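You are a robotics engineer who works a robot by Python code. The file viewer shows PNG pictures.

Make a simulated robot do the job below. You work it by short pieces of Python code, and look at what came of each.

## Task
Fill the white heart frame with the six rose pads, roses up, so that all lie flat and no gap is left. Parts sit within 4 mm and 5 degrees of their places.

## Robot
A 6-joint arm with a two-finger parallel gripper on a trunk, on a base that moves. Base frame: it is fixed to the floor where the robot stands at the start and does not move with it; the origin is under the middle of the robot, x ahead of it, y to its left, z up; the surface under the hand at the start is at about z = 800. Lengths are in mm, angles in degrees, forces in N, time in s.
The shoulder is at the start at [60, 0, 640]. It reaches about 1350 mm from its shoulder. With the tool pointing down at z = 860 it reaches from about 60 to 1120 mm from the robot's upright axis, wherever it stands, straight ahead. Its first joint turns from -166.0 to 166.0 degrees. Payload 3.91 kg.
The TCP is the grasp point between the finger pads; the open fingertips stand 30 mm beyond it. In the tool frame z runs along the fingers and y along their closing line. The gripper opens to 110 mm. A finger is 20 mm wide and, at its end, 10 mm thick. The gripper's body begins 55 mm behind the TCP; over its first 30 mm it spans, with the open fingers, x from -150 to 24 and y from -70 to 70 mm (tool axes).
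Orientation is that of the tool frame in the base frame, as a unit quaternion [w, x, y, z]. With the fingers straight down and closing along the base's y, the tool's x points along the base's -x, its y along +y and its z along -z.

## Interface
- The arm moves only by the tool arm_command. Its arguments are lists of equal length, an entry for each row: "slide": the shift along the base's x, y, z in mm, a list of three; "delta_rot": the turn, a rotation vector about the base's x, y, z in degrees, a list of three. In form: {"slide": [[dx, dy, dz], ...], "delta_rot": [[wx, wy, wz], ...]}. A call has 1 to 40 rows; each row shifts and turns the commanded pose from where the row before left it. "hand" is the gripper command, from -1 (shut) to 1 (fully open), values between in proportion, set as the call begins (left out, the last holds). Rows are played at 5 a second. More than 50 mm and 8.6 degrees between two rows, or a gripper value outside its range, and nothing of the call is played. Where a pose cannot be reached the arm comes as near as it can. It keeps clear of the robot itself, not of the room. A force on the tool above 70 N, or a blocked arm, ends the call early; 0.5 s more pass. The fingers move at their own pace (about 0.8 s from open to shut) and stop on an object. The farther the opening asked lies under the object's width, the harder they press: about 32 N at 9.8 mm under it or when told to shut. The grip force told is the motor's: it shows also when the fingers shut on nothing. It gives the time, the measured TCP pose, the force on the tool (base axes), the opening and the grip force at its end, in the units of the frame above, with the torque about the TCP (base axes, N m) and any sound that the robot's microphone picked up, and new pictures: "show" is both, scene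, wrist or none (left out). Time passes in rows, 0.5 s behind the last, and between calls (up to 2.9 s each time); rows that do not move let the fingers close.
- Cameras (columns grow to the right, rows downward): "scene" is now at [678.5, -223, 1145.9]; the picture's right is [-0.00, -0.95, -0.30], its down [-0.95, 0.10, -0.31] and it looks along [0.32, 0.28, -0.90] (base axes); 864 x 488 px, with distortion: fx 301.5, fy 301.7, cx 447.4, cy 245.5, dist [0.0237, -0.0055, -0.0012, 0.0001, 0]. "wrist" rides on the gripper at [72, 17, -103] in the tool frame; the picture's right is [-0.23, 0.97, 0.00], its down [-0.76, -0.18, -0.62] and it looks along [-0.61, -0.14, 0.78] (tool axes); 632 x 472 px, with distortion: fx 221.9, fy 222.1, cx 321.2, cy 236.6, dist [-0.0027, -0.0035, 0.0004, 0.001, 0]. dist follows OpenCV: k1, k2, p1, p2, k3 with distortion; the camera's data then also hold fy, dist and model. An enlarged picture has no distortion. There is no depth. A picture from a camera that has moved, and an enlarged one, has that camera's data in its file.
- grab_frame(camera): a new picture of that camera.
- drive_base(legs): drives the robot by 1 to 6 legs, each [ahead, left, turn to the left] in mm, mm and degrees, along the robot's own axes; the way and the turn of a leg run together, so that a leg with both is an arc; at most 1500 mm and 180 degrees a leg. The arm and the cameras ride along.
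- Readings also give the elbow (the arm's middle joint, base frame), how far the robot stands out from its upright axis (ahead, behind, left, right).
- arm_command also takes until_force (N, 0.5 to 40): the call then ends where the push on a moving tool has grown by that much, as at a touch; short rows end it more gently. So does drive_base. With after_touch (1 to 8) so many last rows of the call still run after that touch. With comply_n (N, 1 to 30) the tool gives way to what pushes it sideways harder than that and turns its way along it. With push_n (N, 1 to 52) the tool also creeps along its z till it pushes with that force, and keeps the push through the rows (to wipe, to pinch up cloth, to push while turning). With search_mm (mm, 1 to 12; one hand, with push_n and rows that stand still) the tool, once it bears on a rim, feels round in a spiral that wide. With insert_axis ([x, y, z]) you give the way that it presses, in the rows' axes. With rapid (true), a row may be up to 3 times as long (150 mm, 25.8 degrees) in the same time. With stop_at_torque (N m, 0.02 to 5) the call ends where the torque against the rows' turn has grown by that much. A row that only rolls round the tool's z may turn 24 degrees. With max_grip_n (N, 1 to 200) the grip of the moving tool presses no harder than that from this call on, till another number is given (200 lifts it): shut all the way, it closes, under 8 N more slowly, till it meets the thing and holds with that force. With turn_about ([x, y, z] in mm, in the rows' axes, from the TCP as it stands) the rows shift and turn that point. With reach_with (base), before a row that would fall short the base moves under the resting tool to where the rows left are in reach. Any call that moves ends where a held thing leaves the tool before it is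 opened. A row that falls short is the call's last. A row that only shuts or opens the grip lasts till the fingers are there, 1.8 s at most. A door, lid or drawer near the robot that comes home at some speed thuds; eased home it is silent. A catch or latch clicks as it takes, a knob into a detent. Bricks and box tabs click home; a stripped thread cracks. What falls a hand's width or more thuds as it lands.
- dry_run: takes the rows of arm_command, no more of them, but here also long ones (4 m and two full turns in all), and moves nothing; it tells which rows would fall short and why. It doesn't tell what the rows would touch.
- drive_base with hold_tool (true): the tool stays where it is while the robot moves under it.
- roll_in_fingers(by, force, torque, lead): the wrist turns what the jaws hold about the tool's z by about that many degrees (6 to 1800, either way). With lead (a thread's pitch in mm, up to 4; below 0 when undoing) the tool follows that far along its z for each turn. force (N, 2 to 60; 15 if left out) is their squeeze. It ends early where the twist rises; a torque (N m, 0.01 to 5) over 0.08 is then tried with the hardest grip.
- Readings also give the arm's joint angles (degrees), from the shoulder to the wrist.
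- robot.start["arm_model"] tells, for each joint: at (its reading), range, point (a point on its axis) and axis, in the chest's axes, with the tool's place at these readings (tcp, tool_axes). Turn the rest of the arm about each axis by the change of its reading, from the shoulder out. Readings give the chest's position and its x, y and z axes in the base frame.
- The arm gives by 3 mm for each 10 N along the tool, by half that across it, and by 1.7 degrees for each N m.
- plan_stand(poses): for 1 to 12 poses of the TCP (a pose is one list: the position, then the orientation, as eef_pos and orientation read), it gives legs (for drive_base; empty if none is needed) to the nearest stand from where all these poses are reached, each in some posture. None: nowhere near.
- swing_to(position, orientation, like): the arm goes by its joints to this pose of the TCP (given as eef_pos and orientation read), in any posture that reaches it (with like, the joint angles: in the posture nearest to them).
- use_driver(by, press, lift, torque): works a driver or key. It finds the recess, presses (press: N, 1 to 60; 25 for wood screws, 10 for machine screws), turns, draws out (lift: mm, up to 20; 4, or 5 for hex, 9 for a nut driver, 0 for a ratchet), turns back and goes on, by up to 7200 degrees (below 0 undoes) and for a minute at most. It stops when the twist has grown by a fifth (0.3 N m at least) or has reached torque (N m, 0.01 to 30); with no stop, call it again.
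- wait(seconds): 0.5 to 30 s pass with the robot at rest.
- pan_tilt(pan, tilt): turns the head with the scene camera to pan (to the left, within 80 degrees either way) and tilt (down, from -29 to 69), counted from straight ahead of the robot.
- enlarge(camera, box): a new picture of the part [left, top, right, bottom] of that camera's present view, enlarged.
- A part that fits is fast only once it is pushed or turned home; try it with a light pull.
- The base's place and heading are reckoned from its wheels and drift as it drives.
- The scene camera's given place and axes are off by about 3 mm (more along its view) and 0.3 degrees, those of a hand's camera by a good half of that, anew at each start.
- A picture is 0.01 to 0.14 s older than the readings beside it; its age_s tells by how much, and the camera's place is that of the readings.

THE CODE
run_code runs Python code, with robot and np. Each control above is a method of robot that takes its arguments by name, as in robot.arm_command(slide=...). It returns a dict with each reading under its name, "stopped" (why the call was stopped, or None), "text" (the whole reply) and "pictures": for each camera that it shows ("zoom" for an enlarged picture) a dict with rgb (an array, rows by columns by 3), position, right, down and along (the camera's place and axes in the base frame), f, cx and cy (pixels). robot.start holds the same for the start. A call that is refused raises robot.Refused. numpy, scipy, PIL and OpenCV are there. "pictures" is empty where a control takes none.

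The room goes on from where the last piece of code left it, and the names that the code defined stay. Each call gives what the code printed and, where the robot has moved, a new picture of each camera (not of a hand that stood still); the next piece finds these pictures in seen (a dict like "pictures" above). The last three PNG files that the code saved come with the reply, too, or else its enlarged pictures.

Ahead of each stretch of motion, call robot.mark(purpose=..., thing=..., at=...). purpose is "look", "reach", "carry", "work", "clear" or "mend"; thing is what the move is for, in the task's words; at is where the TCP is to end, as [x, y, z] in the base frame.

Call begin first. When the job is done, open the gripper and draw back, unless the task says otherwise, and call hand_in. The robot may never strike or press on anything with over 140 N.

Request:
begin()

```text
The code runs in /workdir/runs/start0.
time_s: 0.0
eef_pos: [540.1, -245.8, 1089.2]
orientation: [0.0, -0.001, 1.0, 0.0]
force: [0.7, 0.6, 0.0]
wrist_torque: [-0.02, 0.0, 0.01]
finger_gap: 109.9
grasp_force: 0.1
joint angles: [27.2, -5.4, 0.0, 94.4, 0.1, 90.9, -27.2]
elbow: [51.8, 5.8, 1236.0]
robot x, y, heading: [-1.1, 0.4, 0.2]
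stands out: [693.0, 305.0, 305.0, 316.0]
chest position: [61.3, -0.5, 645.3]
chest axes: [[1.0, 0.0, -0.0024], [0.0, 1.0, 0.0007], [0.0024, -0.0007, 1.0]]
head pan, tilt: [17.4, -18.9]
at 0 s; pictures: scene, wrist
```

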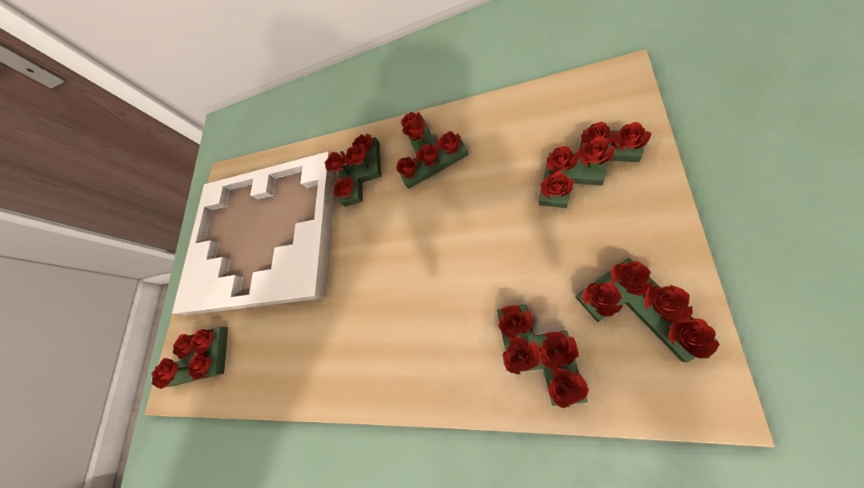

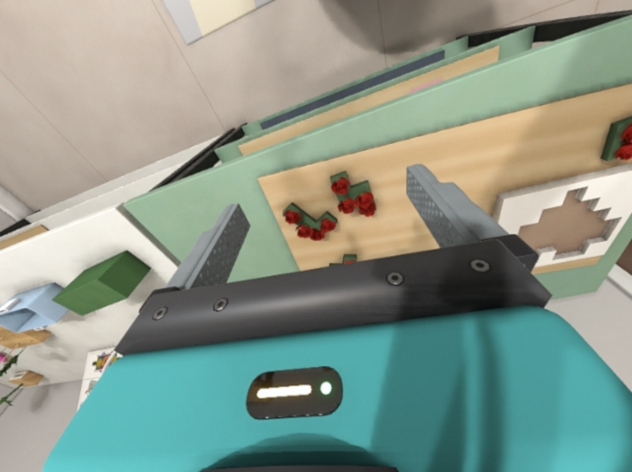

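```python
import json, pickle
from PIL import Image
s=robot.start
for k,v in s.items():
    if k!='pictures': print(k, v if k!='text' else '')
for c,p in s['pictures'].items():
    print(c,{k:(v if k!='rgb' else v.shape) for k,v in p.items()})
z1=robot.enlarge(camera='scene',box=[160,130,400,330])
print({k:(v if k!='rgb' else v.shape) for k,v in z1['pictures']['zoom'].items()})
z2=robot.enlarge(camera='scene',box=[480,230,740,430])
z3=robot.enlarge(camera='scene',box=[310,90,490,220])
```

```text
stopped None
text 
time_s 0.0
eef_pos [540.1, -245.8, 1089.2]
orientation [0.0, -0.001, 1.0, 0.0]
force [0.7, 0.6, 0.0]
wrist_torque [-0.02, 0.0, 0.01]
finger_gap 109.9
grasp_force 0.1
joint angles [27.2, -5.4, 0.0, 94.4, 0.1, 90.9, -27.2]
elbow [51.8, 5.8, 1236.0]
robot x, y, heading [-1.1, 0.4, 0.2]
stands out [693.0, 305.0, 305.0, 316.0]
chest position [61.3, -0.5, 645.3]
chest axes [[1.0, 0.0, -0.0024], [0.0, 1.0, 0.0007], [0.0024, -0.0007, 1.0]]
head pan, tilt [17.4, -18.9]
arm_model {'at': [27.18, -5.37, 0.0, 94.36, 0.06, 90.9, -27.17], 'range': [[-164.0, 164.0], [-84.0, 118.0], [0.0, 0.0], [2.0, 147.0], [-164.0, 164.0], [-115.0, 115.0], [-172.0, 172.0]], 'point': [[-1.2, 0.4, -155.3], [-1.5, 0.5, -5.3], [-16.7, 8.2, 171.7], [-11.3, 5.2, 589.2], [143.6, -74.3, 638.9], [474.5, -244.3, 646.4], [474.8, -244.3, 576.4]], 'axis': [[0.0024, -0.0007, -1.0], [0.4568, 0.8896, 0.0004], [0.0, 0.0, 0.0], [0.4568, 0.8896, 0.0004], [0.8894, -0.4567, 0.0201], [0.4567, 0.8896, 0.0015], [0.0045, -0.0006, -1.0]], 'slides': [False, False, False, False, False, False, False], 'tcp': [475.5, -244.4, 441.4], 'tool_axes': [[-1.0, 0.0002, -0.0045], [0.0002, 1.0, -0.0006], [0.0045, -0.0006, -1.0]]}
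scene {'position': array([ 678.5, -223. , 1145.9]), 'right': array([-2.000e-04, -9.538e-01, -3.005e-01]), 'down': array([-0.946 ,  0.0976, -0.3091]), 'along': array([ 0.3241,  0.2842, -0.9023]), 'f': 301.5, 'cx': 447.4, 'cy': 245.5, 'fy': 301.7, 'dist': array([ 0.0237, -0.0055, -0.0012,  0.0001,  0.    ]), 'model': 'radial', 'age_s': 0.02, 'rgb': (488, 864, 3)}
wrist {'position': array([ 467.6, -229.8, 1192.4]), 'right': array([0.2274, 0.9738, 0.0011]), 'down': array([ 0.7622, -0.1787,  0.6222]), 'along': array([ 0.606 , -0.1406, -0.7829]), 'f': 221.9, 'cx': 321.2, 'cy': 236.6, 'fy': 222.1, 'dist': array([-0.0027, -0.0035,  0.0004,  0.001 ,  0.    ]), 'model': 'radial', 'age_s': 0.032, 'rgb': (472, 632, 3)}
{'position': array([ 678.5, -223. , 1145.9]), 'right': array([-2.000e-04, -9.538e-01, -3.005e-01]), 'down': array([-0.946 ,  0.0976, -0.3091]), 'along': array([ 0.3241,  0.2842, -0.9023]), 'f': 736.3, 'cx': 834.8, 'cy': 280.3, 'age_s': 0.02, 'rgb': (486, 864, 3)}
at 0 s; pictures: 002_zoom.png, 003_zoom.png, 004_zoom.png
```

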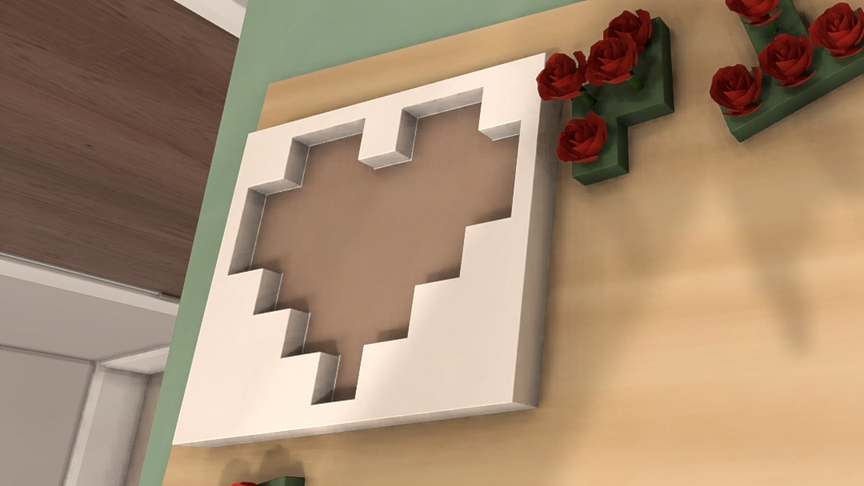

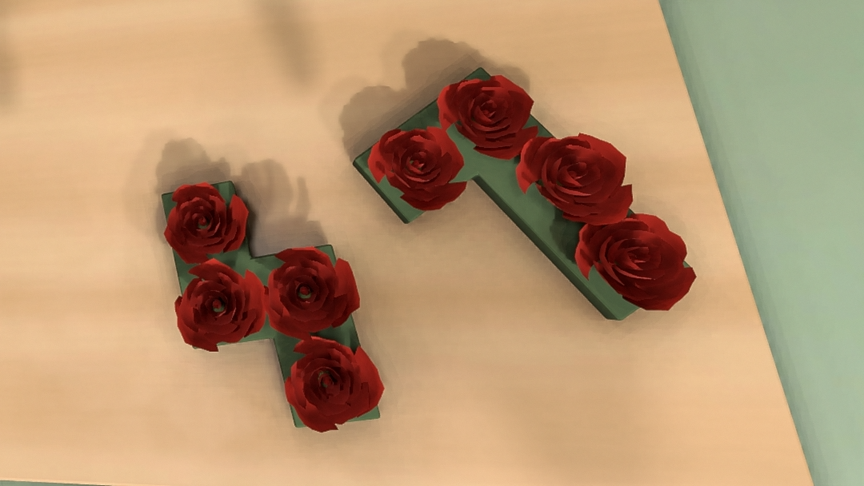

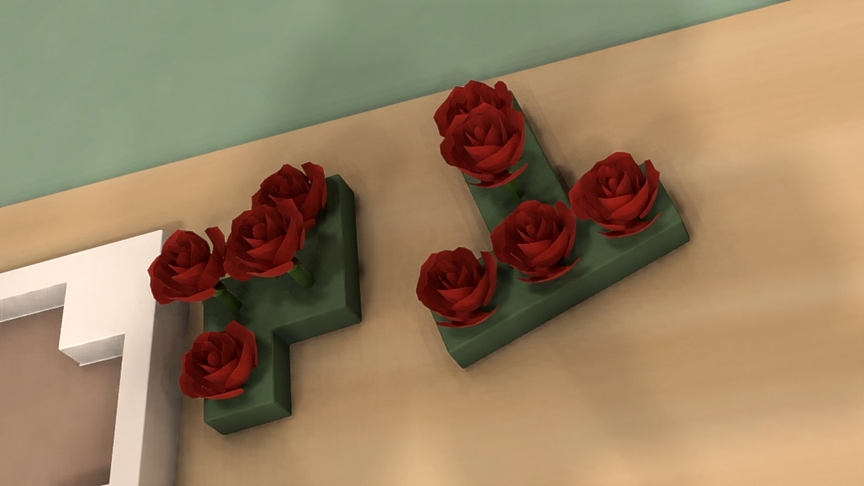

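```python
z4=robot.enlarge(camera='scene',box=[520,105,680,220])
z5=robot.enlarge(camera='scene',box=[135,305,255,405])
z6=robot.enlarge(camera='wrist',box=[265,155,400,280])
```

```text
at 0 s; pictures: 005_zoom.png, 006_zoom.png, 007_zoom.png
```

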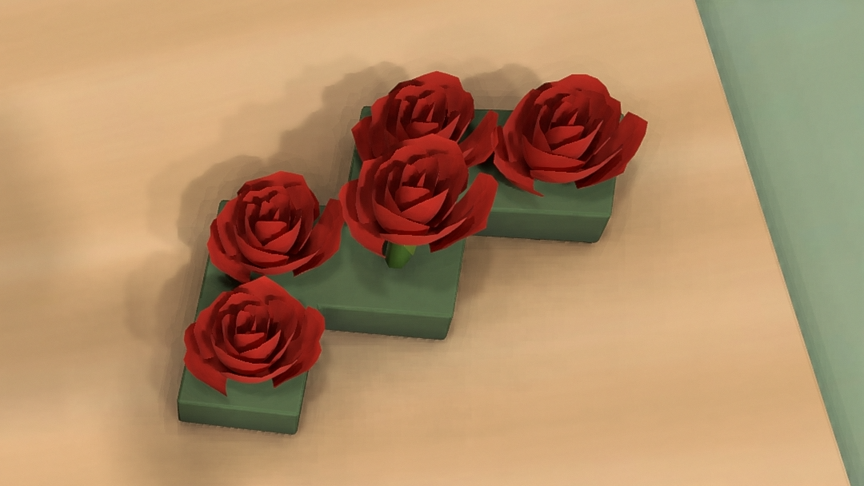

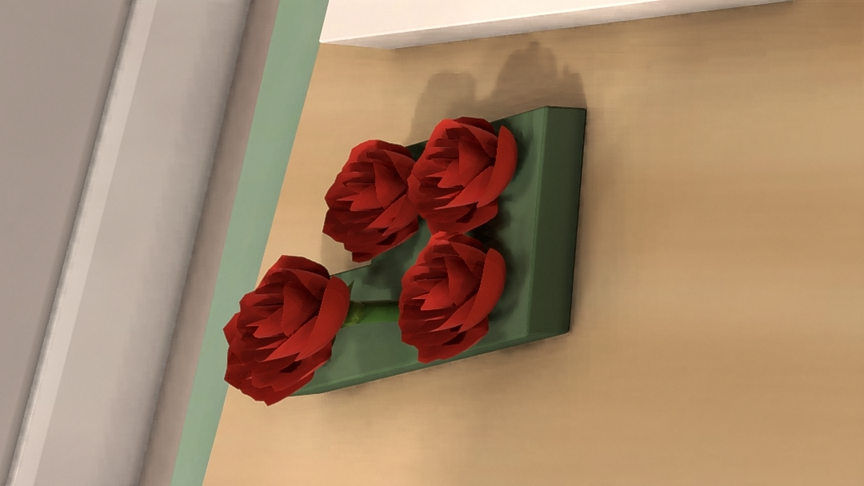

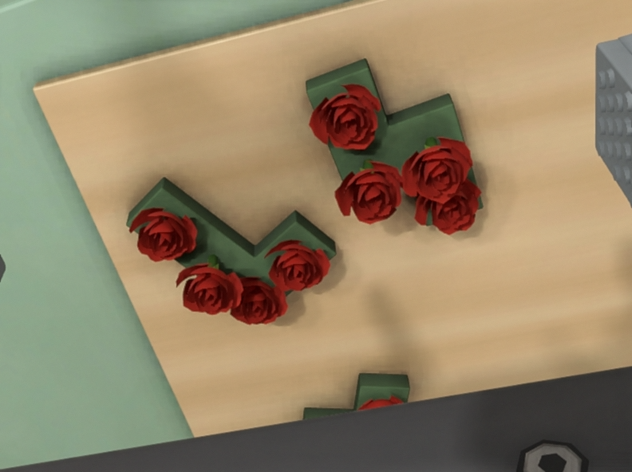

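```python
import cv2
from scipy.optimize import least_squares
from scipy.spatial.transform import Rotation as Rot
def camR(p):
    R=np.array([p['right'],p['down'],p['along']],float)
    U,S,Vt=np.linalg.svd(R); return U@Vt
def proj(p,P):
    P=np.atleast_2d(np.array(P,float)); c=(P-np.array(p['position']))@camR(p).T
    x=c[:,0]/c[:,2]; y=c[:,1]/c[:,2]
    if 'dist' in p and p['dist'] is not None:
        k1,k2,p1,p2,k3=p['dist']; r2=x*x+y*y; d=1+k1*r2+k2*r2**2+k3*r2**3
        x,y=x*d+2*p1*x*y+p2*(r2+2*x*x), y*d+p1*(r2+2*y*y)+2*p2*x*y
    return np.stack([p['f']*x+p['cx'],p.get('fy',p['f'])*y+p['cy']],1)
def ray(p,uv):
    uv=np.atleast_2d(np.array(uv,float))
    if 'dist' in p and p['dist'] is not None:
        K=np.array([[p['f'],0,p['cx']],[0,p.get('fy',p['f']),p['cy']],[0,0,1]])
        n=cv2.undistortPoints(uv.reshape(-1,1,2),K,np.array(p['dist'],float)).reshape(-1,2)
    else:
        n=(uv-[p['cx'],p['cy']])/p['f']
    d=np.c_[n,np.ones(len(n))]@camR(p)
    return d/np.linalg.norm(d,axis=1,keepdims=True)
def onz(p,uv,z):
    d=ray(p,uv); o=np.array(p['position'])
    return o+d*((z-o[2])/d[:,2])[:,None]
def tri(obs):
    A=np.zeros((3,3)); b=np.zeros(3)
    for p,uv in obs:
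        d=ray(p,uv)[0]; M=np.eye(3)-np.outer(d,d); A+=M; b+=M@np.array(p['position'])
    X=np.linalg.solve(A,b)
    res=[np.linalg.norm(np.cross(ray(p,uv)[0],X-np.array(p['position']))) for p,uv in obs]
    return X.round(1),np.round(res,1)
Z=lambda r:r['pictures']['zoom']
Z1,Z2,Z3,Z4,Z5,Z6=[Z(r) for r in (z1,z2,z3,z4,z5,z6)]
S0=s['pictures']['scene']; W0=s['pictures']['wrist']
print('board corner',tri([(S0,(774,446)),(Z6,(34,88))]))
print('S corner a',tri([(Z2,(296,426)),(Z6,(366,66))]))
print('S corner b',tri([(Z2,(380,417)),(Z6,(307,87))]))
print('L corner',tri([(Z2,(354,161)),(Z6,(335,248))]))
print('S roses')
for a,b in [((325,381),(347,117)),((305,293),(370,197)),((219,305),(437,171)),((203,224),(451,212))]:
    print(tri([(Z2,a),(Z6,b)]))
print('L roses')
for a,b in [((640,258),(162,237)),((577,173),(209,294)),((489,112),(258,305)),((417,165),(299,268))]:
    print(tri([(Z2,a),(Z6,b)]))
z7=robot.enlarge(camera='wrist',box=[480,150,632,290]); Z7=Z(z7)
z8=robot.enlarge(camera='wrist',box=[560,100,632,175]); Z8=Z(z8)
```

```text
board corner (array([ 607.8, -382.8,  802.8]), array([0., 0.]))
S corner a (array([ 629.2, -222.1,  813.7]), array([0.5, 0.5]))
S corner b (array([ 633.5, -251.9,  812.8]), array([0.2, 0.2]))
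L corner (array([ 730.1, -255.8,  809.6]), array([0.1, 0.1]))
S roses
(array([ 646.6, -234.6,  826. ]), array([1., 1.]))
(array([ 677.7, -230.6,  849.8]), array([1.2, 1.2]))
(array([ 673.4, -198.8,  845.9]), array([0.3, 0.3]))
(array([ 703.7, -193.9,  836.3]), array([0.1, 0.1]))
L roses
(array([ 689.1, -340.5,  830. ]), array([0.2, 0.2]))
(array([ 716.5, -321.7,  849.1]), array([0., 0.]))
(array([ 742.9, -303. ,  831.4]), array([0.6, 0.6]))
(array([ 724.3, -275.7,  830.3]), array([0.2, 0.2]))
at 0 s; pictures: 008_zoom.png, 009_zoom.png
```

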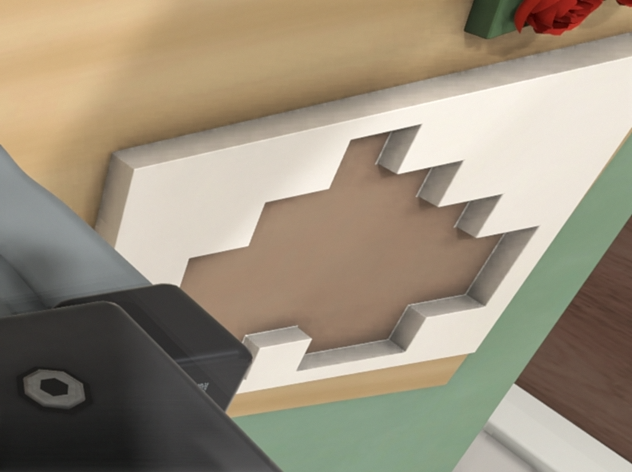

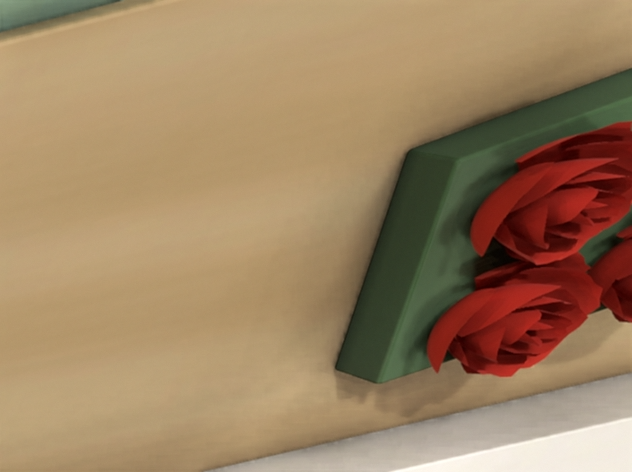

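```python
pairs=[((513,402),(133,168)),((312,404),(421,124)),((355,399),(351,139)),((363,344),(330,189)),((407,338),(265,202)),((415,286),(249,246)),((460,277),(189,258)),((282,357),(463,160)),((254,314),(501,194)),((229,274),(538,227)),((248,187),(487,305)),((292,138),(406,349)),((364,119),(298,370))]
for a,b in pairs: print(a,b,tri([(Z1,a),(Z7,b)]))
print('bottom', tri([(Z1,(538,406)),(Z7,(112,152))]))
def tiles(cam,box,w=144):
    W,H=(864,488) if cam=='scene' else (632,472)
    w=W/6; h=H/6
    out=[]
    nx=max(1,int(np.ceil((box[2]-box[0]-w)/(w*0.85)))+1); ny=max(1,int(np.ceil((box[3]-box[1]-h)/(h*0.85)))+1)
    for x in np.linspace(box[0],box[2]-w,nx):
        for y in np.linspace(box[1],box[3]-h,ny):
            out.append(Z(robot.enlarge(camera=cam,box=[int(max(0,x)),int(max(0,y)),int(min(W,x+w)),int(min(H,y+h))])))
    return out
def ortho(pics,xr,yr,z,res=0.5):
    # image: up = +x, left = +y
    xs=np.arange(xr[1],xr[0],-res); ys=np.arange(yr[1],yr[0],-res)
    X,Y=np.meshgrid(xs,ys,indexing='ij'); P=np.stack([X.ravel(),Y.ravel(),np.full(X.size,z)],1)
    out=np.zeros(X.shape+(3,),np.uint8); best=np.zeros(X.shape)
    for p in pics:
        uv=proj(p,P).reshape(X.shape+(2,)).astype(np.float32); H,W=p['rgb'].shape[:2]
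        m=np.minimum(np.minimum(uv[...,0],W-1-uv[...,0]),np.minimum(uv[...,1],H-1-uv[...,1]))
        front=((P-np.array(p['position']))@np.array(p['along'])>0).reshape(X.shape)
        m=np.where(front,m,-1)
        im=cv2.remap(p['rgb'],uv[...,0],uv[...,1],cv2.INTER_LINEAR)
        k=m>best; out[k]=im[k]; best[k]=m[k]
    return out
T0=tiles('scene',[140,90,740,430])
print(len(T0))
o=ortho(T0,(580,1000),(-400,400),813,0.6)
Image.fromarray(o).save('ortho.png')
```

```text
(513, 402) (133, 168) (array([744.5,  58.8, 822.1]), array([0.5, 0.5]))
(312, 404) (421, 124) (array([750.7, 204.1, 822.1]), array([0.2, 0.2]))
(355, 399) (351, 139) (array([751.8, 170.6, 822.6]), array([0.2, 0.2]))
(363, 344) (330, 189) (array([784.6, 172.6, 823.1]), array([0.3, 0.3]))
(407, 338) (265, 202) (array([785.6, 139.1, 823.4]), array([0.5, 0.5]))
(415, 286) (249, 246) (array([817.6, 140.6, 823.9]), array([0.2, 0.2]))
(460, 277) (189, 258) (array([820.3, 109. , 822.7]), array([0.3, 0.3]))
(282, 357) (463, 160) (array([781.7, 239.1, 821.5]), array([0.2, 0.2]))
(254, 314) (501, 194) (array([812.3, 272.7, 821.9]), array([0.4, 0.4]))
(229, 274) (538, 227) (array([843.3, 306.5, 822.3]), array([0.1, 0.1]))
(248, 187) (487, 305) (array([910.2, 315.3, 819.8]), array([0.6, 0.6]))
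(292, 138) (406, 349) (array([944.1, 284.2, 819.4]), array([1.1, 1.1]))
(364, 119) (298, 370) (array([945.8, 215.8, 822.1]), array([0.7, 0.7]))
bottom (array([745.7,  60.1, 801. ]), array([0.3, 0.3]))
25
at 0 s; pictures: ortho.png
```

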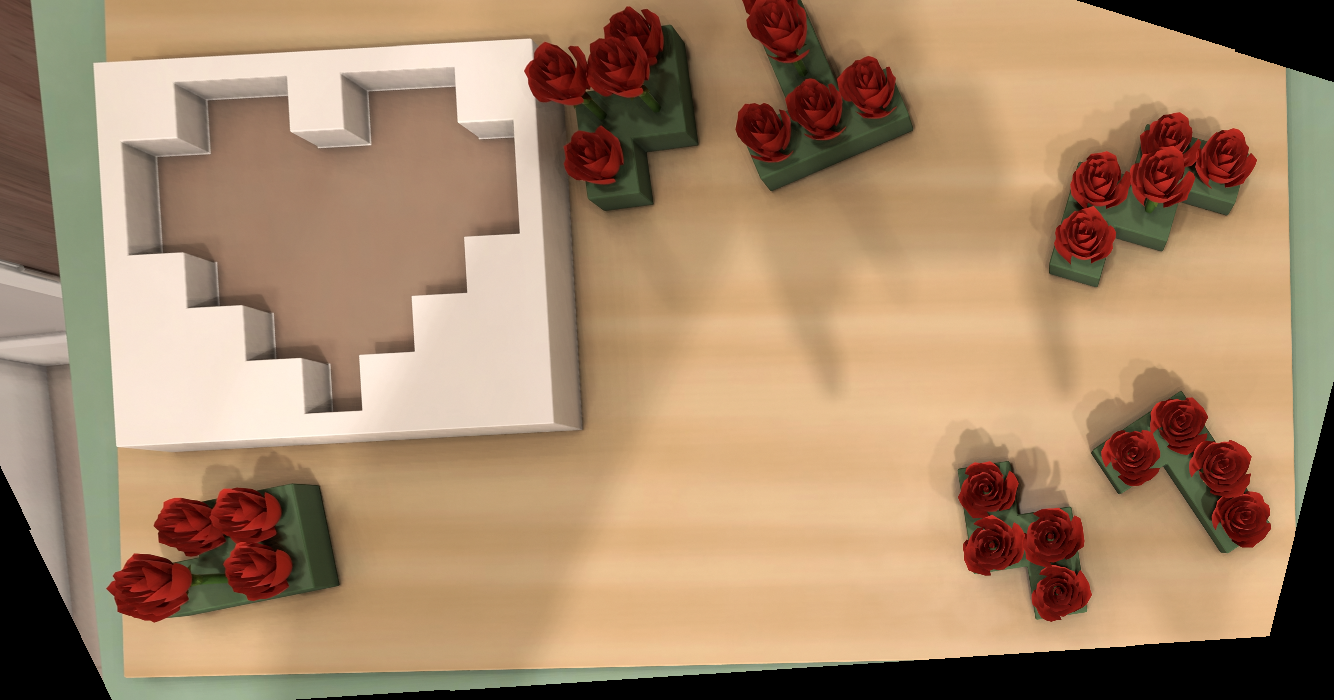

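```python
heart={(0,1),(0,2),(0,4),(0,5)}|{(1,c) for c in range(7)}|{(2,c) for c in range(7)}|{(3,c) for c in range(1,6)}|{(4,c) for c in range(2,5)}|{(5,3)}
pads={'Z':dict(cells=[(0,1),(1,1),(1,0),(2,0)],tall=[(1,0),(1,1)]),
'T':dict(cells=[(0,1),(1,1),(2,0),(2,1),(2,2)],tall=[(1,1)]),
'W':dict(cells=[(0,1),(0,2),(1,0),(1,1),(2,0)],tall=[(1,1)]),
'L':dict(cells=[(0,0),(0,1),(1,1),(2,1)],tall=[(1,1)]),
'S':dict(cells=[(0,0),(1,0),(1,1),(2,1)],tall=[(1,0),(1,1)]),
'P':dict(cells=[(0,1),(0,2),(1,0),(1,1),(1,2)],tall=[(1,1)])}
def rotc(rc,k): # ccw seen from above; x=-r, y=-c
    r,c=rc
    for _ in range(k%4): r,c=-c,r
    return r,c
pl={}
for n,p in pads.items():
    L=[];seen_=set()
    for k in range(4):
        cs=[rotc(c,k) for c in p['cells']]
        for dr in range(-4,10):
            for dc in range(-4,10):
                q=frozenset((r+dr,c+dc) for r,c in cs)
                if q<=heart and q not in seen_: seen_.add(q); L.append((q,k,dr,dc))
    pl[n]=L
sols=[]
def solve(free,left,cur):
    if not free: sols.append(dict(cur)); return
    t=min(free)
    for n in left:
        for q in pl[n]:
            if t in q[0] and q[0]<=free:
                cur[n]=q; solve(free-q[0],[m for m in left if m!=n],cur); del cur[n]
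solve(frozenset(heart),list(pads),{})
print(len(sols))
for so in sols:
    g=[['.']*7 for _ in range(6)]
    for n,(q,k,dr,dc) in so.items():
        for r,c in q: g[r][c]=n.lower()
        for t in pads[n]['tall']:
            r,c=rotc(t,k); g[r+dr][c+dc]=n
    print('\n'.join(' '.join(r) for r in g),{n:v[1:] for n,v in so.items()},'\n')
def outline(cells):
    # ccw loop of grid vertices in (x,y) cell units, x=-r,y=-c ; cell centre at integer
    E={}
    cs={(-r,-c) for r,c in cells}
    for x,y in cs:
        if (x,y-1) not in cs: E[(x-.5,y-.5)]=(x+.5,y-.5)
        if (x+1,y) not in cs: E[(x+.5,y-.5)]=(x+.5,y+.5)
        if (x,y+1) not in cs: E[(x+.5,y+.5)]=(x-.5,y+.5)
        if (x-1,y) not in cs: E[(x-.5,y+.5)]=(x-.5,y-.5)
    a=min(E); L=[a]
    while E[L[-1]]!=a: L.append(E[L[-1]])
    L=np.array(L); keep=[]
    for i in range(len(L)):
        u=L[i]-L[i-1]; v=L[(i+1)%len(L)]-L[i]
        if abs(u[0]*v[1]-u[1]*v[0])>0: keep.append(i)
    L=L[keep]; N=[]
    for i in range(len(L)):
        u=L[i]-L[i-1]; v=L[(i+1)%len(L)]-L[i]; u=u/np.linalg.norm(u); v=v/np.linalg.norm(v)
        N.append(np.array([u[1],-u[0]])+np.array([v[1],-v[0]]))
    return L,np.array(N)
print(outline(heart)[0])
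```

```text
1
. w w . t s .
w W t T t S S
w l L l t z s
. l p p Z Z .
. . p P z . .
. . . p . . . {'W': (0, 0, 0), 'T': (1, 2, 2), 'S': (0, 0, 5), 'L': (1, 3, 1), 'Z': (0, 2, 4), 'P': (1, 5, 2)} 

[[-5.5 -3.5]
 [-4.5 -3.5]
 [-4.5 -4.5]
 [-3.5 -4.5]
 [-3.5 -5.5]
 [-2.5 -5.5]
 [-2.5 -6.5]
 [-0.5 -6.5]
 [-0.5 -5.5]
 [ 0.5 -5.5]
 [ 0.5 -3.5]
 [-0.5 -3.5]
 [-0.5 -2.5]
 [ 0.5 -2.5]
 [ 0.5 -0.5]
 [-0.5 -0.5]
 [-0.5  0.5]
 [-2.5  0.5]
 [-2.5 -0.5]
 [-3.5 -0.5]
 [-3.5 -1.5]
 [-4.5 -1.5]
 [-4.5 -2.5]
 [-5.5 -2.5]]
at 0 s; pictures: none, as the robot has not moved
```

```python
from scipy.ndimage import map_coordinates, gaussian_filter1d
HL,HN=outline(heart); HC=np.array([-2.0,-3.0])   # reference: cell (2,3)
def R2(a):
    a=np.radians(a); return np.array([[np.cos(a),-np.sin(a)],[np.sin(a),np.cos(a)]])
def frame_poly(x,y,yaw,z,pitch,cl):
    P=((HL-HC)*pitch+HN*cl)@R2(yaw).T+[x,y]
    return np.c_[P,np.full(len(P),z)]
def samples(poly,n=6,lo=.15,hi=.85):
    A=poly; B=np.roll(poly,-1,0); t=np.linspace(lo,hi,n)
    P=(A[:,None]*(1-t)[None,:,None]+B[:,None]*t[None,:,None]).reshape(-1,3)
    D=np.repeat(B-A,n,0); D/=np.linalg.norm(D,axis=1,keepdims=True)
    return P,D
def prof(p,uv,nrm,w,step=.5):
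    t=np.arange(-w,w+1e-6,step); tg=np.stack([-nrm[:,1],nrm[:,0]],1); acc=0
    im=p['rgb'].astype(float)
    for o in (-2,-1,0,1,2):
        Q=uv[:,None]+nrm[:,None]*t[None,:,None]+o*tg[:,None]
        acc=acc+np.stack([map_coordinates(im[...,c],[Q[...,1],Q[...,0]],order=1,mode='nearest') for c in range(3)],-1)
    return t,acc/5
def imnormal(p,P,D):
    uv=proj(p,P); tg=proj(p,P+D*.5)-uv; tg/=np.linalg.norm(tg,axis=1,keepdims=True)
    n=np.stack([-tg[:,1],tg[:,0]],1)
    out=np.c_[D[:,1],-D[:,0],np.zeros(len(D))]
    dv=proj(p,P+out*.5)-uv; sg=np.sign((dv*n).sum(1)); sc=np.abs((dv*n).sum(1))*2
    return uv,n*sg[:,None],sc
def inside(p,uv,m):
    H,W=p['rgb'].shape[:2]; return (uv[:,0]>m)&(uv[:,0]<W-m)&(uv[:,1]>m)&(uv[:,1]<H-m)
def frame_obs(pics,par,wmm=2.5,n=6,minb=150):
    P,D=samples(frame_poly(*par),n); obs=[]
    for p in pics:
        uv,nr,sc=imnormal(p,P,D); w=max(3,wmm*np.median(sc)); ok=inside(p,uv,w+3)
        if ok.sum()==0: continue
        t,pr=prof(p,uv,nr,w); g=gaussian_filter1d(pr[...,2],1.2,axis=1,order=1)
        i=g[:,2:-2].argmax(1)+2; ar=np.arange(len(i)); gm=g[ar,i]
        den=g[ar,i-1]-2*gm+g[ar,i+1]; off=np.where(den<0,.5*(g[ar,i-1]-g[ar,i+1])/np.minimum(den,-1e-9),0)
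        tt=t[i]+np.clip(off,-1,1)*.5
        outc=pr[ar,np.minimum(i+5,len(t)-1)]
        ok&=(gm>2.5)&(outc.min(1)>minb)&(outc.max(1)-outc.min(1)<45)
        idx=np.where(ok)[0]
        if len(idx): obs.append((p,idx,(uv+nr*tt[:,None])[idx],nr[idx],sc[idx]))
    return obs
def frame_res(par,obs,n=6):
    P,D=samples(frame_poly(*par),n)
    return np.concatenate([((proj(p,P[i])-q)*nr).sum(1)/sc for p,i,q,nr,sc in obs])
def fit(par,free,obsf,resf,iters=(3,2,1.2)):
    par=np.array(par,float)
    for w in iters:
        obs=obsf(par,w)
        def f(v):
            q=par.copy(); q[free]=v; return resf(q,obs)
        r=least_squares(f,par[free],loss='soft_l1',f_scale=.2); par[free]=r.x
    return par,r.fun,obs
par0=[849,191.5,2.7,822,32.2,.6]
for zz in (820,822,824):
    par0[3]=zz
    fp,r,obs=fit(par0,[0,1,2,4,5],lambda q,w:frame_obs(T0,q,w),frame_res,iters=(4,3,2,1.2))
    print(fp.round(2),len(r),np.median(abs(r)).round(2),r.std().round(2))
TW0=tiles('wrist',[485,160,632,280])
fp2,r,obs=fit(fp,[0,1,2,3,4,5],lambda q,w:frame_obs(T0+TW0,q,w),frame_res,iters=(4,3,2,1.2))
print(fp2.round(2),len(r),np.median(abs(r)).round(2),r.std().round(2))
def draw(p,polys,col=(0,255,255),im=None,closed=True):
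    im=p['rgb'].copy() if im is None else im
    for P in polys:
        P=np.array(P,float)
        Q=np.concatenate([np.linspace(a,b,6) for a,b in zip(P,np.roll(P,-1,0))]) if closed else P
        cv2.polylines(im,[np.round(proj(p,Q)*16).astype(np.int32)],closed,col,1,cv2.LINE_AA,4)
    return im
Image.fromarray(draw(Z1,[frame_poly(*fp2)])).save('f.png')
# floor corners: heights on the vertical under the rim corner
def height(p,uv,xy):
    d=ray(p,uv)[0]; o=np.array(p['position']); t=((np.array(xy)-o[:2])@d[:2])/(d[:2]@d[:2]); X=o+t*d; return X.round(1)
for top,bot in [((292,138),(309,147)),((248,187),(266,195)),((402,107),(418,119)),((262,268),(282,273)),((289,308),(309,313)),((319,351),(340,356)),((513,402),(538,406))]:
    X=onz(Z1,top,822)[0]; print(X.round(1),height(Z1,bot,X[:2]))
```

```text
Traceback (most recent call last):
  File "code6", line 57, in <module>
    fp,r,obs=fit(par0,[0,1,2,4,5],lambda q,w:frame_obs(T0,q,w),frame_res,iters=(4,3,2,1.2))
             ~~~^^^^^^^^^^^^^^^^^^^^^^^^^^^^^^^^^^^^^^^^^^^^^^^^^^^^^^^^^^^^^^^^^^^^^^^^^^^
  File "code6", line 52, in fit
    r=least_squares(f,par[free],loss='soft_l1',f_scale=.2); par[free]=r.x
  File "code6", line 51, in f
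    q=par.copy(); q[free]=v; return resf(q,obs)
                                    ~~~~^^^^^^^
  File "code6", line 45, in frame_res
    return np.concatenate([((proj(p,P[i])-q)*nr).sum(1)/sc for p,i,q,nr,sc in obs])
           ~~~~~~~~~~~~~~^^^^^^^^^^^^^^^^^^^^^^^^^^^^^^^^^^^^^^^^^^^^^^^^^^^^^^^^^^
ValueError: need at least one array to concatenate
at 0 s; pictures: none, as the robot has not moved
```

```python
print(Z1['rgb'][350,480],Z1['rgb'][380,250],Z1['rgb'][250,380],Z1['rgb'][230,243],Z1['rgb'][135,330],Z7['rgb'][200,200],Z7['rgb'][250,350])
P,D=samples(frame_poly(*par0)); print(P[:3],D[:3]); uv,nr,sc=imnormal(Z1,P,D); print(uv[:3],nr[:3],sc[:3])
Image.fromarray(draw(Z1,[frame_poly(*par0)])).save('f.png')
```

```text
[230 208 192] [248 228 211] [169 134 109] [147 129 113] [164 149 137] [222 212 200] [162 135 113]
[[741.43709299 169.70890238 820.        ]
 [745.94008855 169.92125826 820.        ]
 [750.4430841  170.13361414 820.        ]] [[0.99888987 0.04710645 0.        ]
 [0.99888987 0.04710645 0.        ]
 [0.99888987 0.04710645 0.        ]]
[[356.73531957 417.71058129]
 [358.08422069 409.9224631 ]
 [359.42356638 402.18951488]] [[0.98533014 0.17065906]
 [0.98533014 0.17065906]
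 [0.98533014 0.17065906]] [1.29856077 1.29394356 1.28935906]
Traceback (most recent call last):
  File "code7", line 4, in <module>
    Image.fromarray(draw(Z1,[frame_poly(*par0)])).save('f.png')
                    ^^^^
NameError: name 'draw' is not defined
at 0 s; pictures: none, as the robot has not moved
```

```python
def draw(p,polys,col=(0,255,255),im=None,closed=True):
    im=p['rgb'].copy() if im is None else im
    for P in polys:
        P=np.array(P,float)
        Q=np.concatenate([np.linspace(a,b,6) for a,b in zip(P,np.roll(P,-1,0))]) if closed else P
        cv2.polylines(im,[np.round(proj(p,Q)*16).astype(np.int32)],closed,col,1,cv2.LINE_AA,4)
    return im
def frame_obs(pics,par,wmm=2.5,n=6,minb=150):
    P,D=samples(frame_poly(*par),n); obs=[]
    for p in pics:
        uv,nr,sc=imnormal(p,P,D); ok=inside(p,uv,3)&((P-p['position'])@p['along']>10)
        if ok.sum()==0: continue
        w=max(3,wmm*np.median(sc[ok])); ok&=inside(p,uv,w+3)
        if ok.sum()==0: continue
        t,pr=prof(p,uv,nr,w); g=gaussian_filter1d(pr[...,2],1.2,axis=1,order=1)
        i=g[:,2:-2].argmax(1)+2; ar=np.arange(len(i)); gm=g[ar,i]
        den=g[ar,i-1]-2*gm+g[ar,i+1]; off=np.where(den<0,.5*(g[ar,i-1]-g[ar,i+1])/np.minimum(den,-1e-9),0)
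        tt=t[i]+np.clip(off,-1,1)*.5
        outc=pr[ar,np.minimum(i+5,len(t)-1)]
        ok&=(gm>2.5)&(outc.min(1)>minb)&(outc.max(1)-outc.min(1)<55)
        idx=np.where(ok)[0]
        if len(idx): obs.append((p,idx,(uv+nr*tt[:,None])[idx],nr[idx],sc[idx]))
    return obs
par0=[864,192.5,2.7,822,32.2,.6]
for zz in (820,822,824):
    par0[3]=zz
    fp,r,obs=fit(par0,[0,1,2,4,5],lambda q,w:frame_obs(T0,q,w),frame_res,iters=(4,3,2,1.2))
    print(fp.round(2),len(r),np.median(abs(r)).round(2),r.std().round(2))
TW0=tiles('wrist',[485,160,632,280])
fp2,r,obs=fit(fp,[0,1,2,3,4,5],lambda q,w:frame_obs(T0+TW0,q,w),frame_res,iters=(4,3,2,1.2))
print(fp2.round(2),len(r),np.median(abs(r)).round(2),r.std().round(2))
Image.fromarray(draw(Z1,[frame_poly(*fp2)])).save('f.png')
def height(p,uv,xy):
    d=ray(p,uv)[0]; o=np.array(p['position']); t=((np.array(xy)-o[:2])@d[:2])/(d[:2]@d[:2]); X=o+t*d; return X.round(1)
for top,bot in [((292,138),(309,147)),((248,187),(266,195)),((402,107),(418,119)),((262,268),(282,273)),((289,308),(309,313)),((319,351),(340,356)),((513,402),(538,406))]:
    X=onz(Z1,top,822)[0]; print(X.round(1),height(Z1,bot,X[:2]))
```

```text
[8.6689e+02 1.9789e+02 3.2100e+00 8.2000e+02 3.2810e+01 6.2000e-01] 201 0.18 0.25
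[8.6574e+02 1.9530e+02 3.2100e+00 8.2200e+02 3.2610e+01 6.2000e-01] 201 0.18 0.24
[8.6458e+02 1.9272e+02 3.2100e+00 8.2400e+02 3.2410e+01 6.1000e-01] 201 0.18 0.24
[8.6544e+02 1.9363e+02 3.1600e+00 8.2218e+02 3.2490e+01 5.9000e-01] 437 0.25 0.57
[943.  282.1 822. ] [942.7 282.2 809.1]
[909.2 313.  822. ] [908.9 313.1 809.1]
[949.8 184.7 822. ] [948.9 185.3 807.9]
[844.6 277.3 822. ] [845.4 277.  808.9]
[813.8 243.2 822. ] [814.2 243.1 808.7]
[783.3 208.8 822. ] [783.3 208.8 807.9]
[744.6  59.6 822. ] [745.5  59.4 802.3]
at 0 s; pictures: f.png
```

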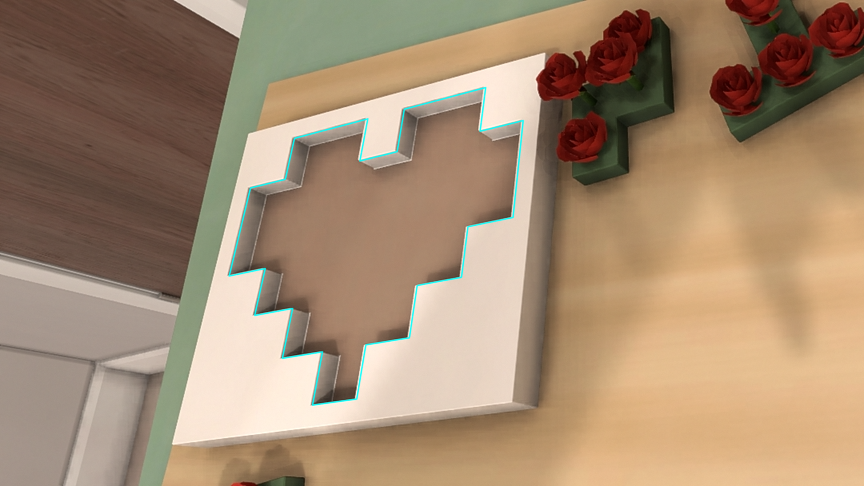

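```python
np.set_printoptions(suppress=True,precision=2,linewidth=150)
for n,p in pads.items():
    p['L'],p['N']=outline(p['cells']); p['ref']=np.mean([(-r,-c) for r,c in p['tall']],0)
def pad_poly(n,x,y,yaw,z,pitch,ins):
    p=pads[n]; P=((p['L']-p['ref'])*pitch-p['N']*ins)@R2(yaw).T+[x,y]
    return np.c_[P,np.full(len(P),z)]
def pad_pts(n,par,ns=8):
    x,y,yaw,z0,z1,pitch,ins=par
    P0,D=samples(pad_poly(n,x,y,yaw,z0,pitch,ins),ns,.08,.92); P1=P0+[0,0,z1-z0]
    return np.r_[P0,P1],np.r_[D,D]
def isgreen(c): return (c[...,1]>c[...,0]*1.0)&(c[...,1]<135)
def pad_obs(n,pics,par,wmm=2.5,ns=8):
    P,D=pad_pts(n,par,ns); obs=[]; h=len(P)//2
    out=np.c_[D[:,1],-D[:,0],np.zeros(len(D))]
    for p in pics:
        facing=((np.array(p['position'])-P)*out).sum(1)>0
        sil=np.r_[facing[:h],~facing[h:]]
        uv,nr,sc=imnormal(p,P,D); ok=sil&inside(p,uv,3)&((P-p['position'])@p['along']>10)
        if ok.sum()==0: continue
        w=max(3.5,wmm*np.median(sc[ok])); ok&=inside(p,uv,w+5)
        if ok.sum()==0: continue
        t,pr=prof(p,uv,nr,w+2); g=gaussian_filter1d(pr[...,0],1.2,axis=1,order=1)
        i=g[:,5:-5].argmax(1)+5; ar=np.arange(len(i)); gm=g[ar,i]
        den=g[ar,i-1]-2*gm+g[ar,i+1]; off=np.where(den<0,.5*(g[ar,i-1]-g[ar,i+1])/np.minimum(den,-1e-9),0)
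        tt=t[i]+np.clip(off,-1,1)*.5
        outc=pr[ar,i+5]; inc=pr[ar,i-5]
        ok&=(gm>4)&isgreen(inc)&(outc[:,0]>outc[:,1])&(outc[:,1]>.55*outc[:,0])&(outc[:,0]>70)
        idx=np.where(ok)[0]
        if len(idx): obs.append((p,idx,(uv+nr*tt[:,None])[idx],nr[idx],sc[idx]))
    return obs
def pad_res(n,par,obs,ns=8):
    P,D=pad_pts(n,par,ns)
    return np.concatenate([((proj(p,P[i])-q)*nr).sum(1)/sc for p,i,q,nr,sc in obs])
def fitpad(n,pics,par,free=[0,1,2],iters=(5,3,2,1.2)):
    return fit(par,free,lambda q,w:pad_obs(n,pics,q,w),lambda q,o:pad_res(n,q,o),iters)
def showpad(n,p,par,obs=None,im=None):
    im=draw(p,[pad_poly(n,*par[:3],par[3],*par[5:])],(255,255,0),im); im=draw(p,[pad_poly(n,*par[:3],par[4],*par[5:])],(0,255,255),im)
    return im
# guesses by corners
print('Z',onz(Z3,[(224,435),(291,414),(361,321)],802))
print('T',onz(Z3,[(464,367),(689,240)],802))
print('W',onz(Z4,[(180,422),(296,434),(445,339),(598,242)],802))
print('P',onz(Z5,[(586,109),(570,332)],802))
print('L',onz(Z2,[(408,223),(614,320)],802),onz(Z2,[(481,68),(354,161)],814))
print('S',onz(Z2,[(296,426),(380,417),(162,194),(232,181)],814))
```

```text
Z [[880.18  45.95 802.  ]
 [884.82  15.97 802.  ]
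 [921.36 -11.84 802.  ]]
T [[ 893.05  -57.42  802.  ]
 [ 930.32 -145.01  802.  ]]
W [[ 840.87 -229.74  802.  ]
 [ 832.79 -259.43  802.  ]
 [ 855.16 -299.82  802.  ]
 [ 877.41 -340.27  802.  ]]
P [[709.92 222.95 802.  ]
 [647.97 209.77 802.  ]]
L [[ 704.85 -273.69  802.  ]
 [ 668.13 -338.13  802.  ]] [[ 764.98 -308.31  814.  ]
 [ 729.44 -255.2   814.  ]]
S [[ 629.22 -221.57  814.  ]
 [ 633.66 -251.97  814.  ]
 [ 718.89 -174.88  814.  ]
 [ 723.3  -205.35  814.  ]]
at 0 s; pictures: none, as the robot has not moved
```

```python
def guess(n,corner_xy,cell_vertex,yaw,pitch=32.4):
    v=(np.array(cell_vertex)-pads[n]['ref'])*pitch
    c=np.array(corner_xy)-R2(yaw)@v
    return [c[0],c[1],yaw,802,814.5,32.4,.8]
G={'Z':guess('Z',(880.2,46),(-2.5,.5),9),'T':guess('T',(893,-57.4),(-2.5,.5),23),'W':guess('W',(840.9,-229.7),(-2.5,.5),-15.3),
'P':guess('P',(648,209.8),(-1.5,-2.5),-12),'L':guess('L',(765,-308.3),(.5,-1.5),33.8),'S':guess('S',(718.9,-174.9),(.5,.5),8.3)}
G['P']=guess('P',(648,209.8),(-1.5,-2.5),12)
G['P']=guess('P',(648,209.8),(-1.5,-2.5),-12)
PP={}
for n in G:
    try:
        par,r,obs=fitpad(n,T0,G[n],[0,1,2]); par,r,obs=fitpad(n,T0,par,[0,1,2,6],(2,1.2))
        PP[n]=par; print(n,np.array(G[n][:3]),par,len(r),np.median(abs(r)).round(2),r.std().round(2))
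    except Exception as e: print(n,e); PP[n]=np.array(G[n])
a=showpad('T',Z3,PP['T'],im=showpad('Z',Z3,PP['Z'])); b=showpad('L',Z2,PP['L'],im=showpad('S',Z2,PP['S'])); c=showpad('W',Z4,PP['W']); d=showpad('P',Z5,PP['P'])
Image.fromarray(np.vstack([np.hstack([a,b]),np.hstack([c,d])])).save('p.png')
```

```text
Z [933.27  21.6    9.  ] [931.92  21.52   7.76 802.   814.5   32.4    0.53] 41 0.08 0.13
T [956.73 -83.15  23.  ] [955.44 -82.33  23.11 802.   814.5   32.4    0.35] 27 0.06 0.09
W [ 874.95 -289.4   -15.3 ] [ 874.35 -288.96  -15.94  802.    814.5    32.4     0.4 ] 75 0.1 0.15
P need at least one array to concatenate
L [ 715.6  -321.87   33.8 ] [ 717.07 -321.99   33.88  802.    814.5    32.4     0.43] 33 0.07 0.09
S [ 675.49 -213.98    8.3 ] [ 676.08 -213.27    8.75  802.    814.5    32.4     0.44] 32 0.03 0.03
at 0 s; pictures: p.png
```

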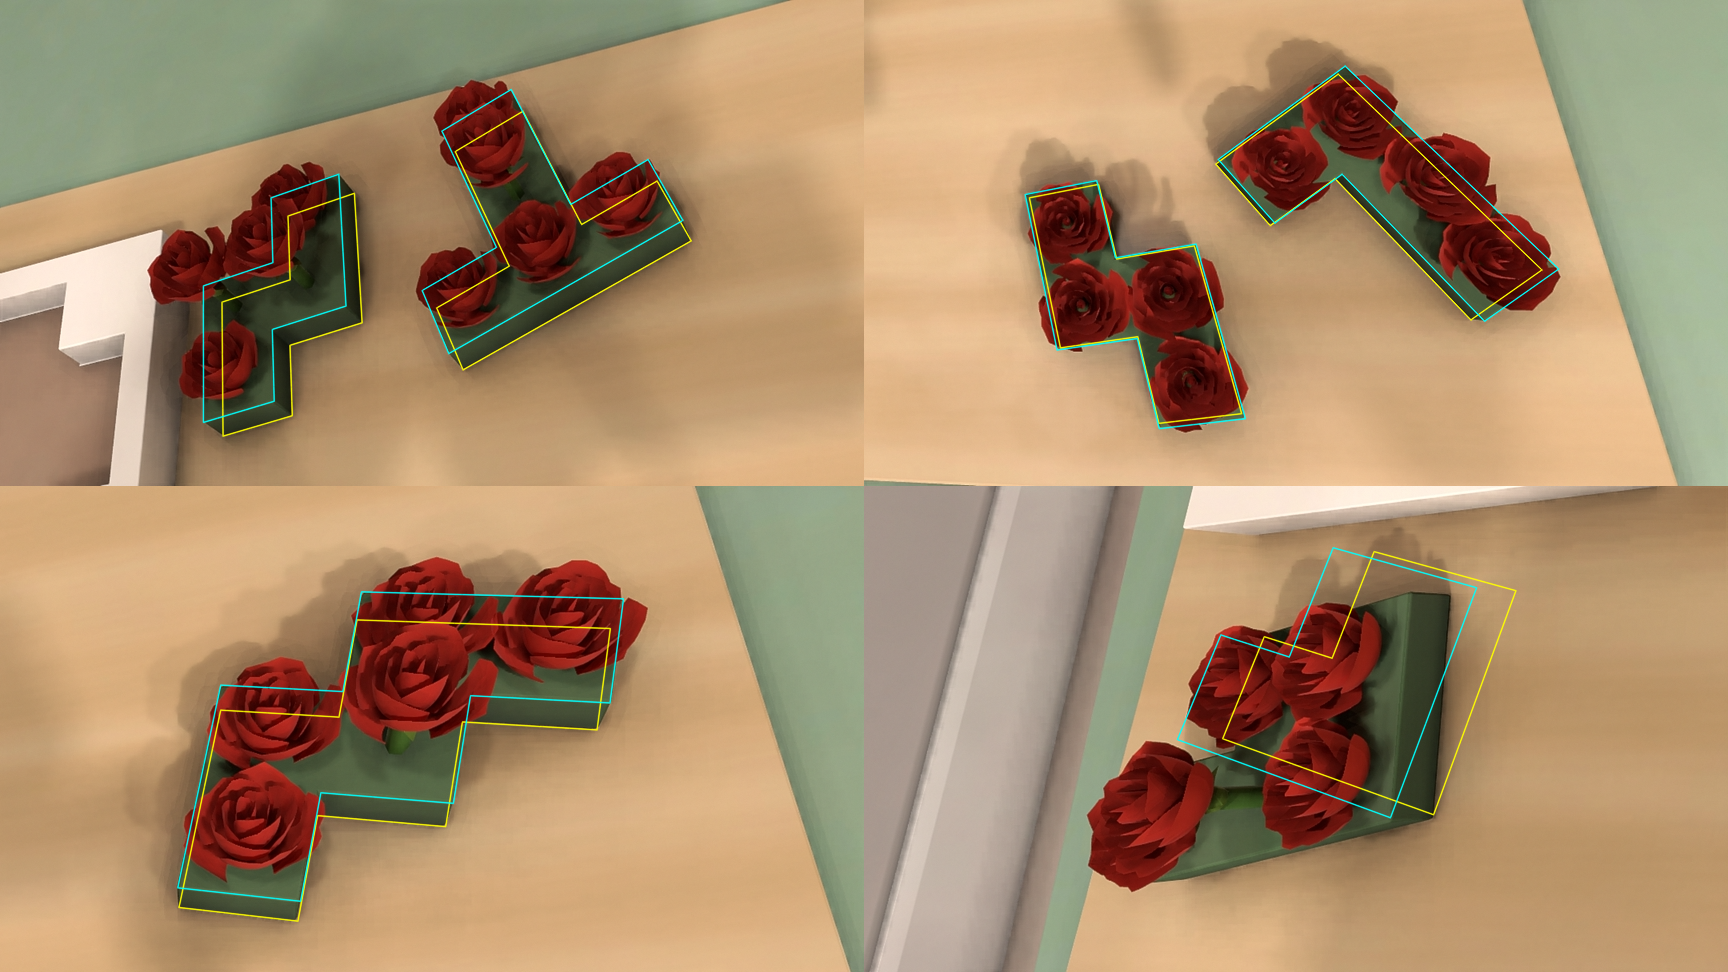

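```python
g=guess('P',(648,209.8),(-1.5,-2.5),12); g[6]=.45
par,r,obs=fitpad('P',T0,g,[0,1,2]); PP['P']=par; print(par,len(r),r.std())
def circle(c,r,z,n=24):
    a=np.linspace(0,2*np.pi,n,endpoint=False); return np.c_[c[0]+r*np.cos(a),c[1]+r*np.sin(a),np.full(n,z)]
def cellxy(n,par,rc): return np.array(par[:2])+R2(par[2])@((np.array([-rc[0],-rc[1]])-pads[n]['ref'])*par[5])
def ruler(p,xy,im,zs=range(815,866,5)):
    for z in zs:
        u=proj(p,[xy[0],xy[1],z])[0]; cv2.circle(im,tuple(np.round(u).astype(int)),2,(0,255,255),-1)
        if z%10==0: cv2.putText(im,str(z%100),tuple(np.round(u+[-8,-8]).astype(int)),0,.45,(255,255,255),1,cv2.LINE_AA)
    return im
d=showpad('P',Z5,PP['P']); d=ruler(Z5,cellxy('P',PP['P'],(1,1)),d); d=ruler(Z5,cellxy('P',PP['P'],(0,2)),d,range(815,841,5))
zz=Z(robot.enlarge(camera='scene',box=[300,125,400,210]))
e=showpad('Z',zz,PP['Z'])
for rc in [(1,0),(1,1)]: e=ruler(zz,cellxy('Z',PP['Z'],rc),e)
e=ruler(zz,cellxy('Z',PP['Z'],(2,0)),e,range(815,841,5))
Image.fromarray(cv2.resize(d[50:450,180:650],None,fx=2.5,fy=2.5,interpolation=cv2.INTER_CUBIC)).save('p.png')
Image.fromarray(cv2.resize(e[:,180:720],None,fx=2,fy=2,interpolation=cv2.INTER_CUBIC)).save('q.png')
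```

```text
[653.65 260.48  11.36 802.   814.5   32.4    0.45] 29 0.09945582711824742
at 0 s; pictures: p.png, q.png
```

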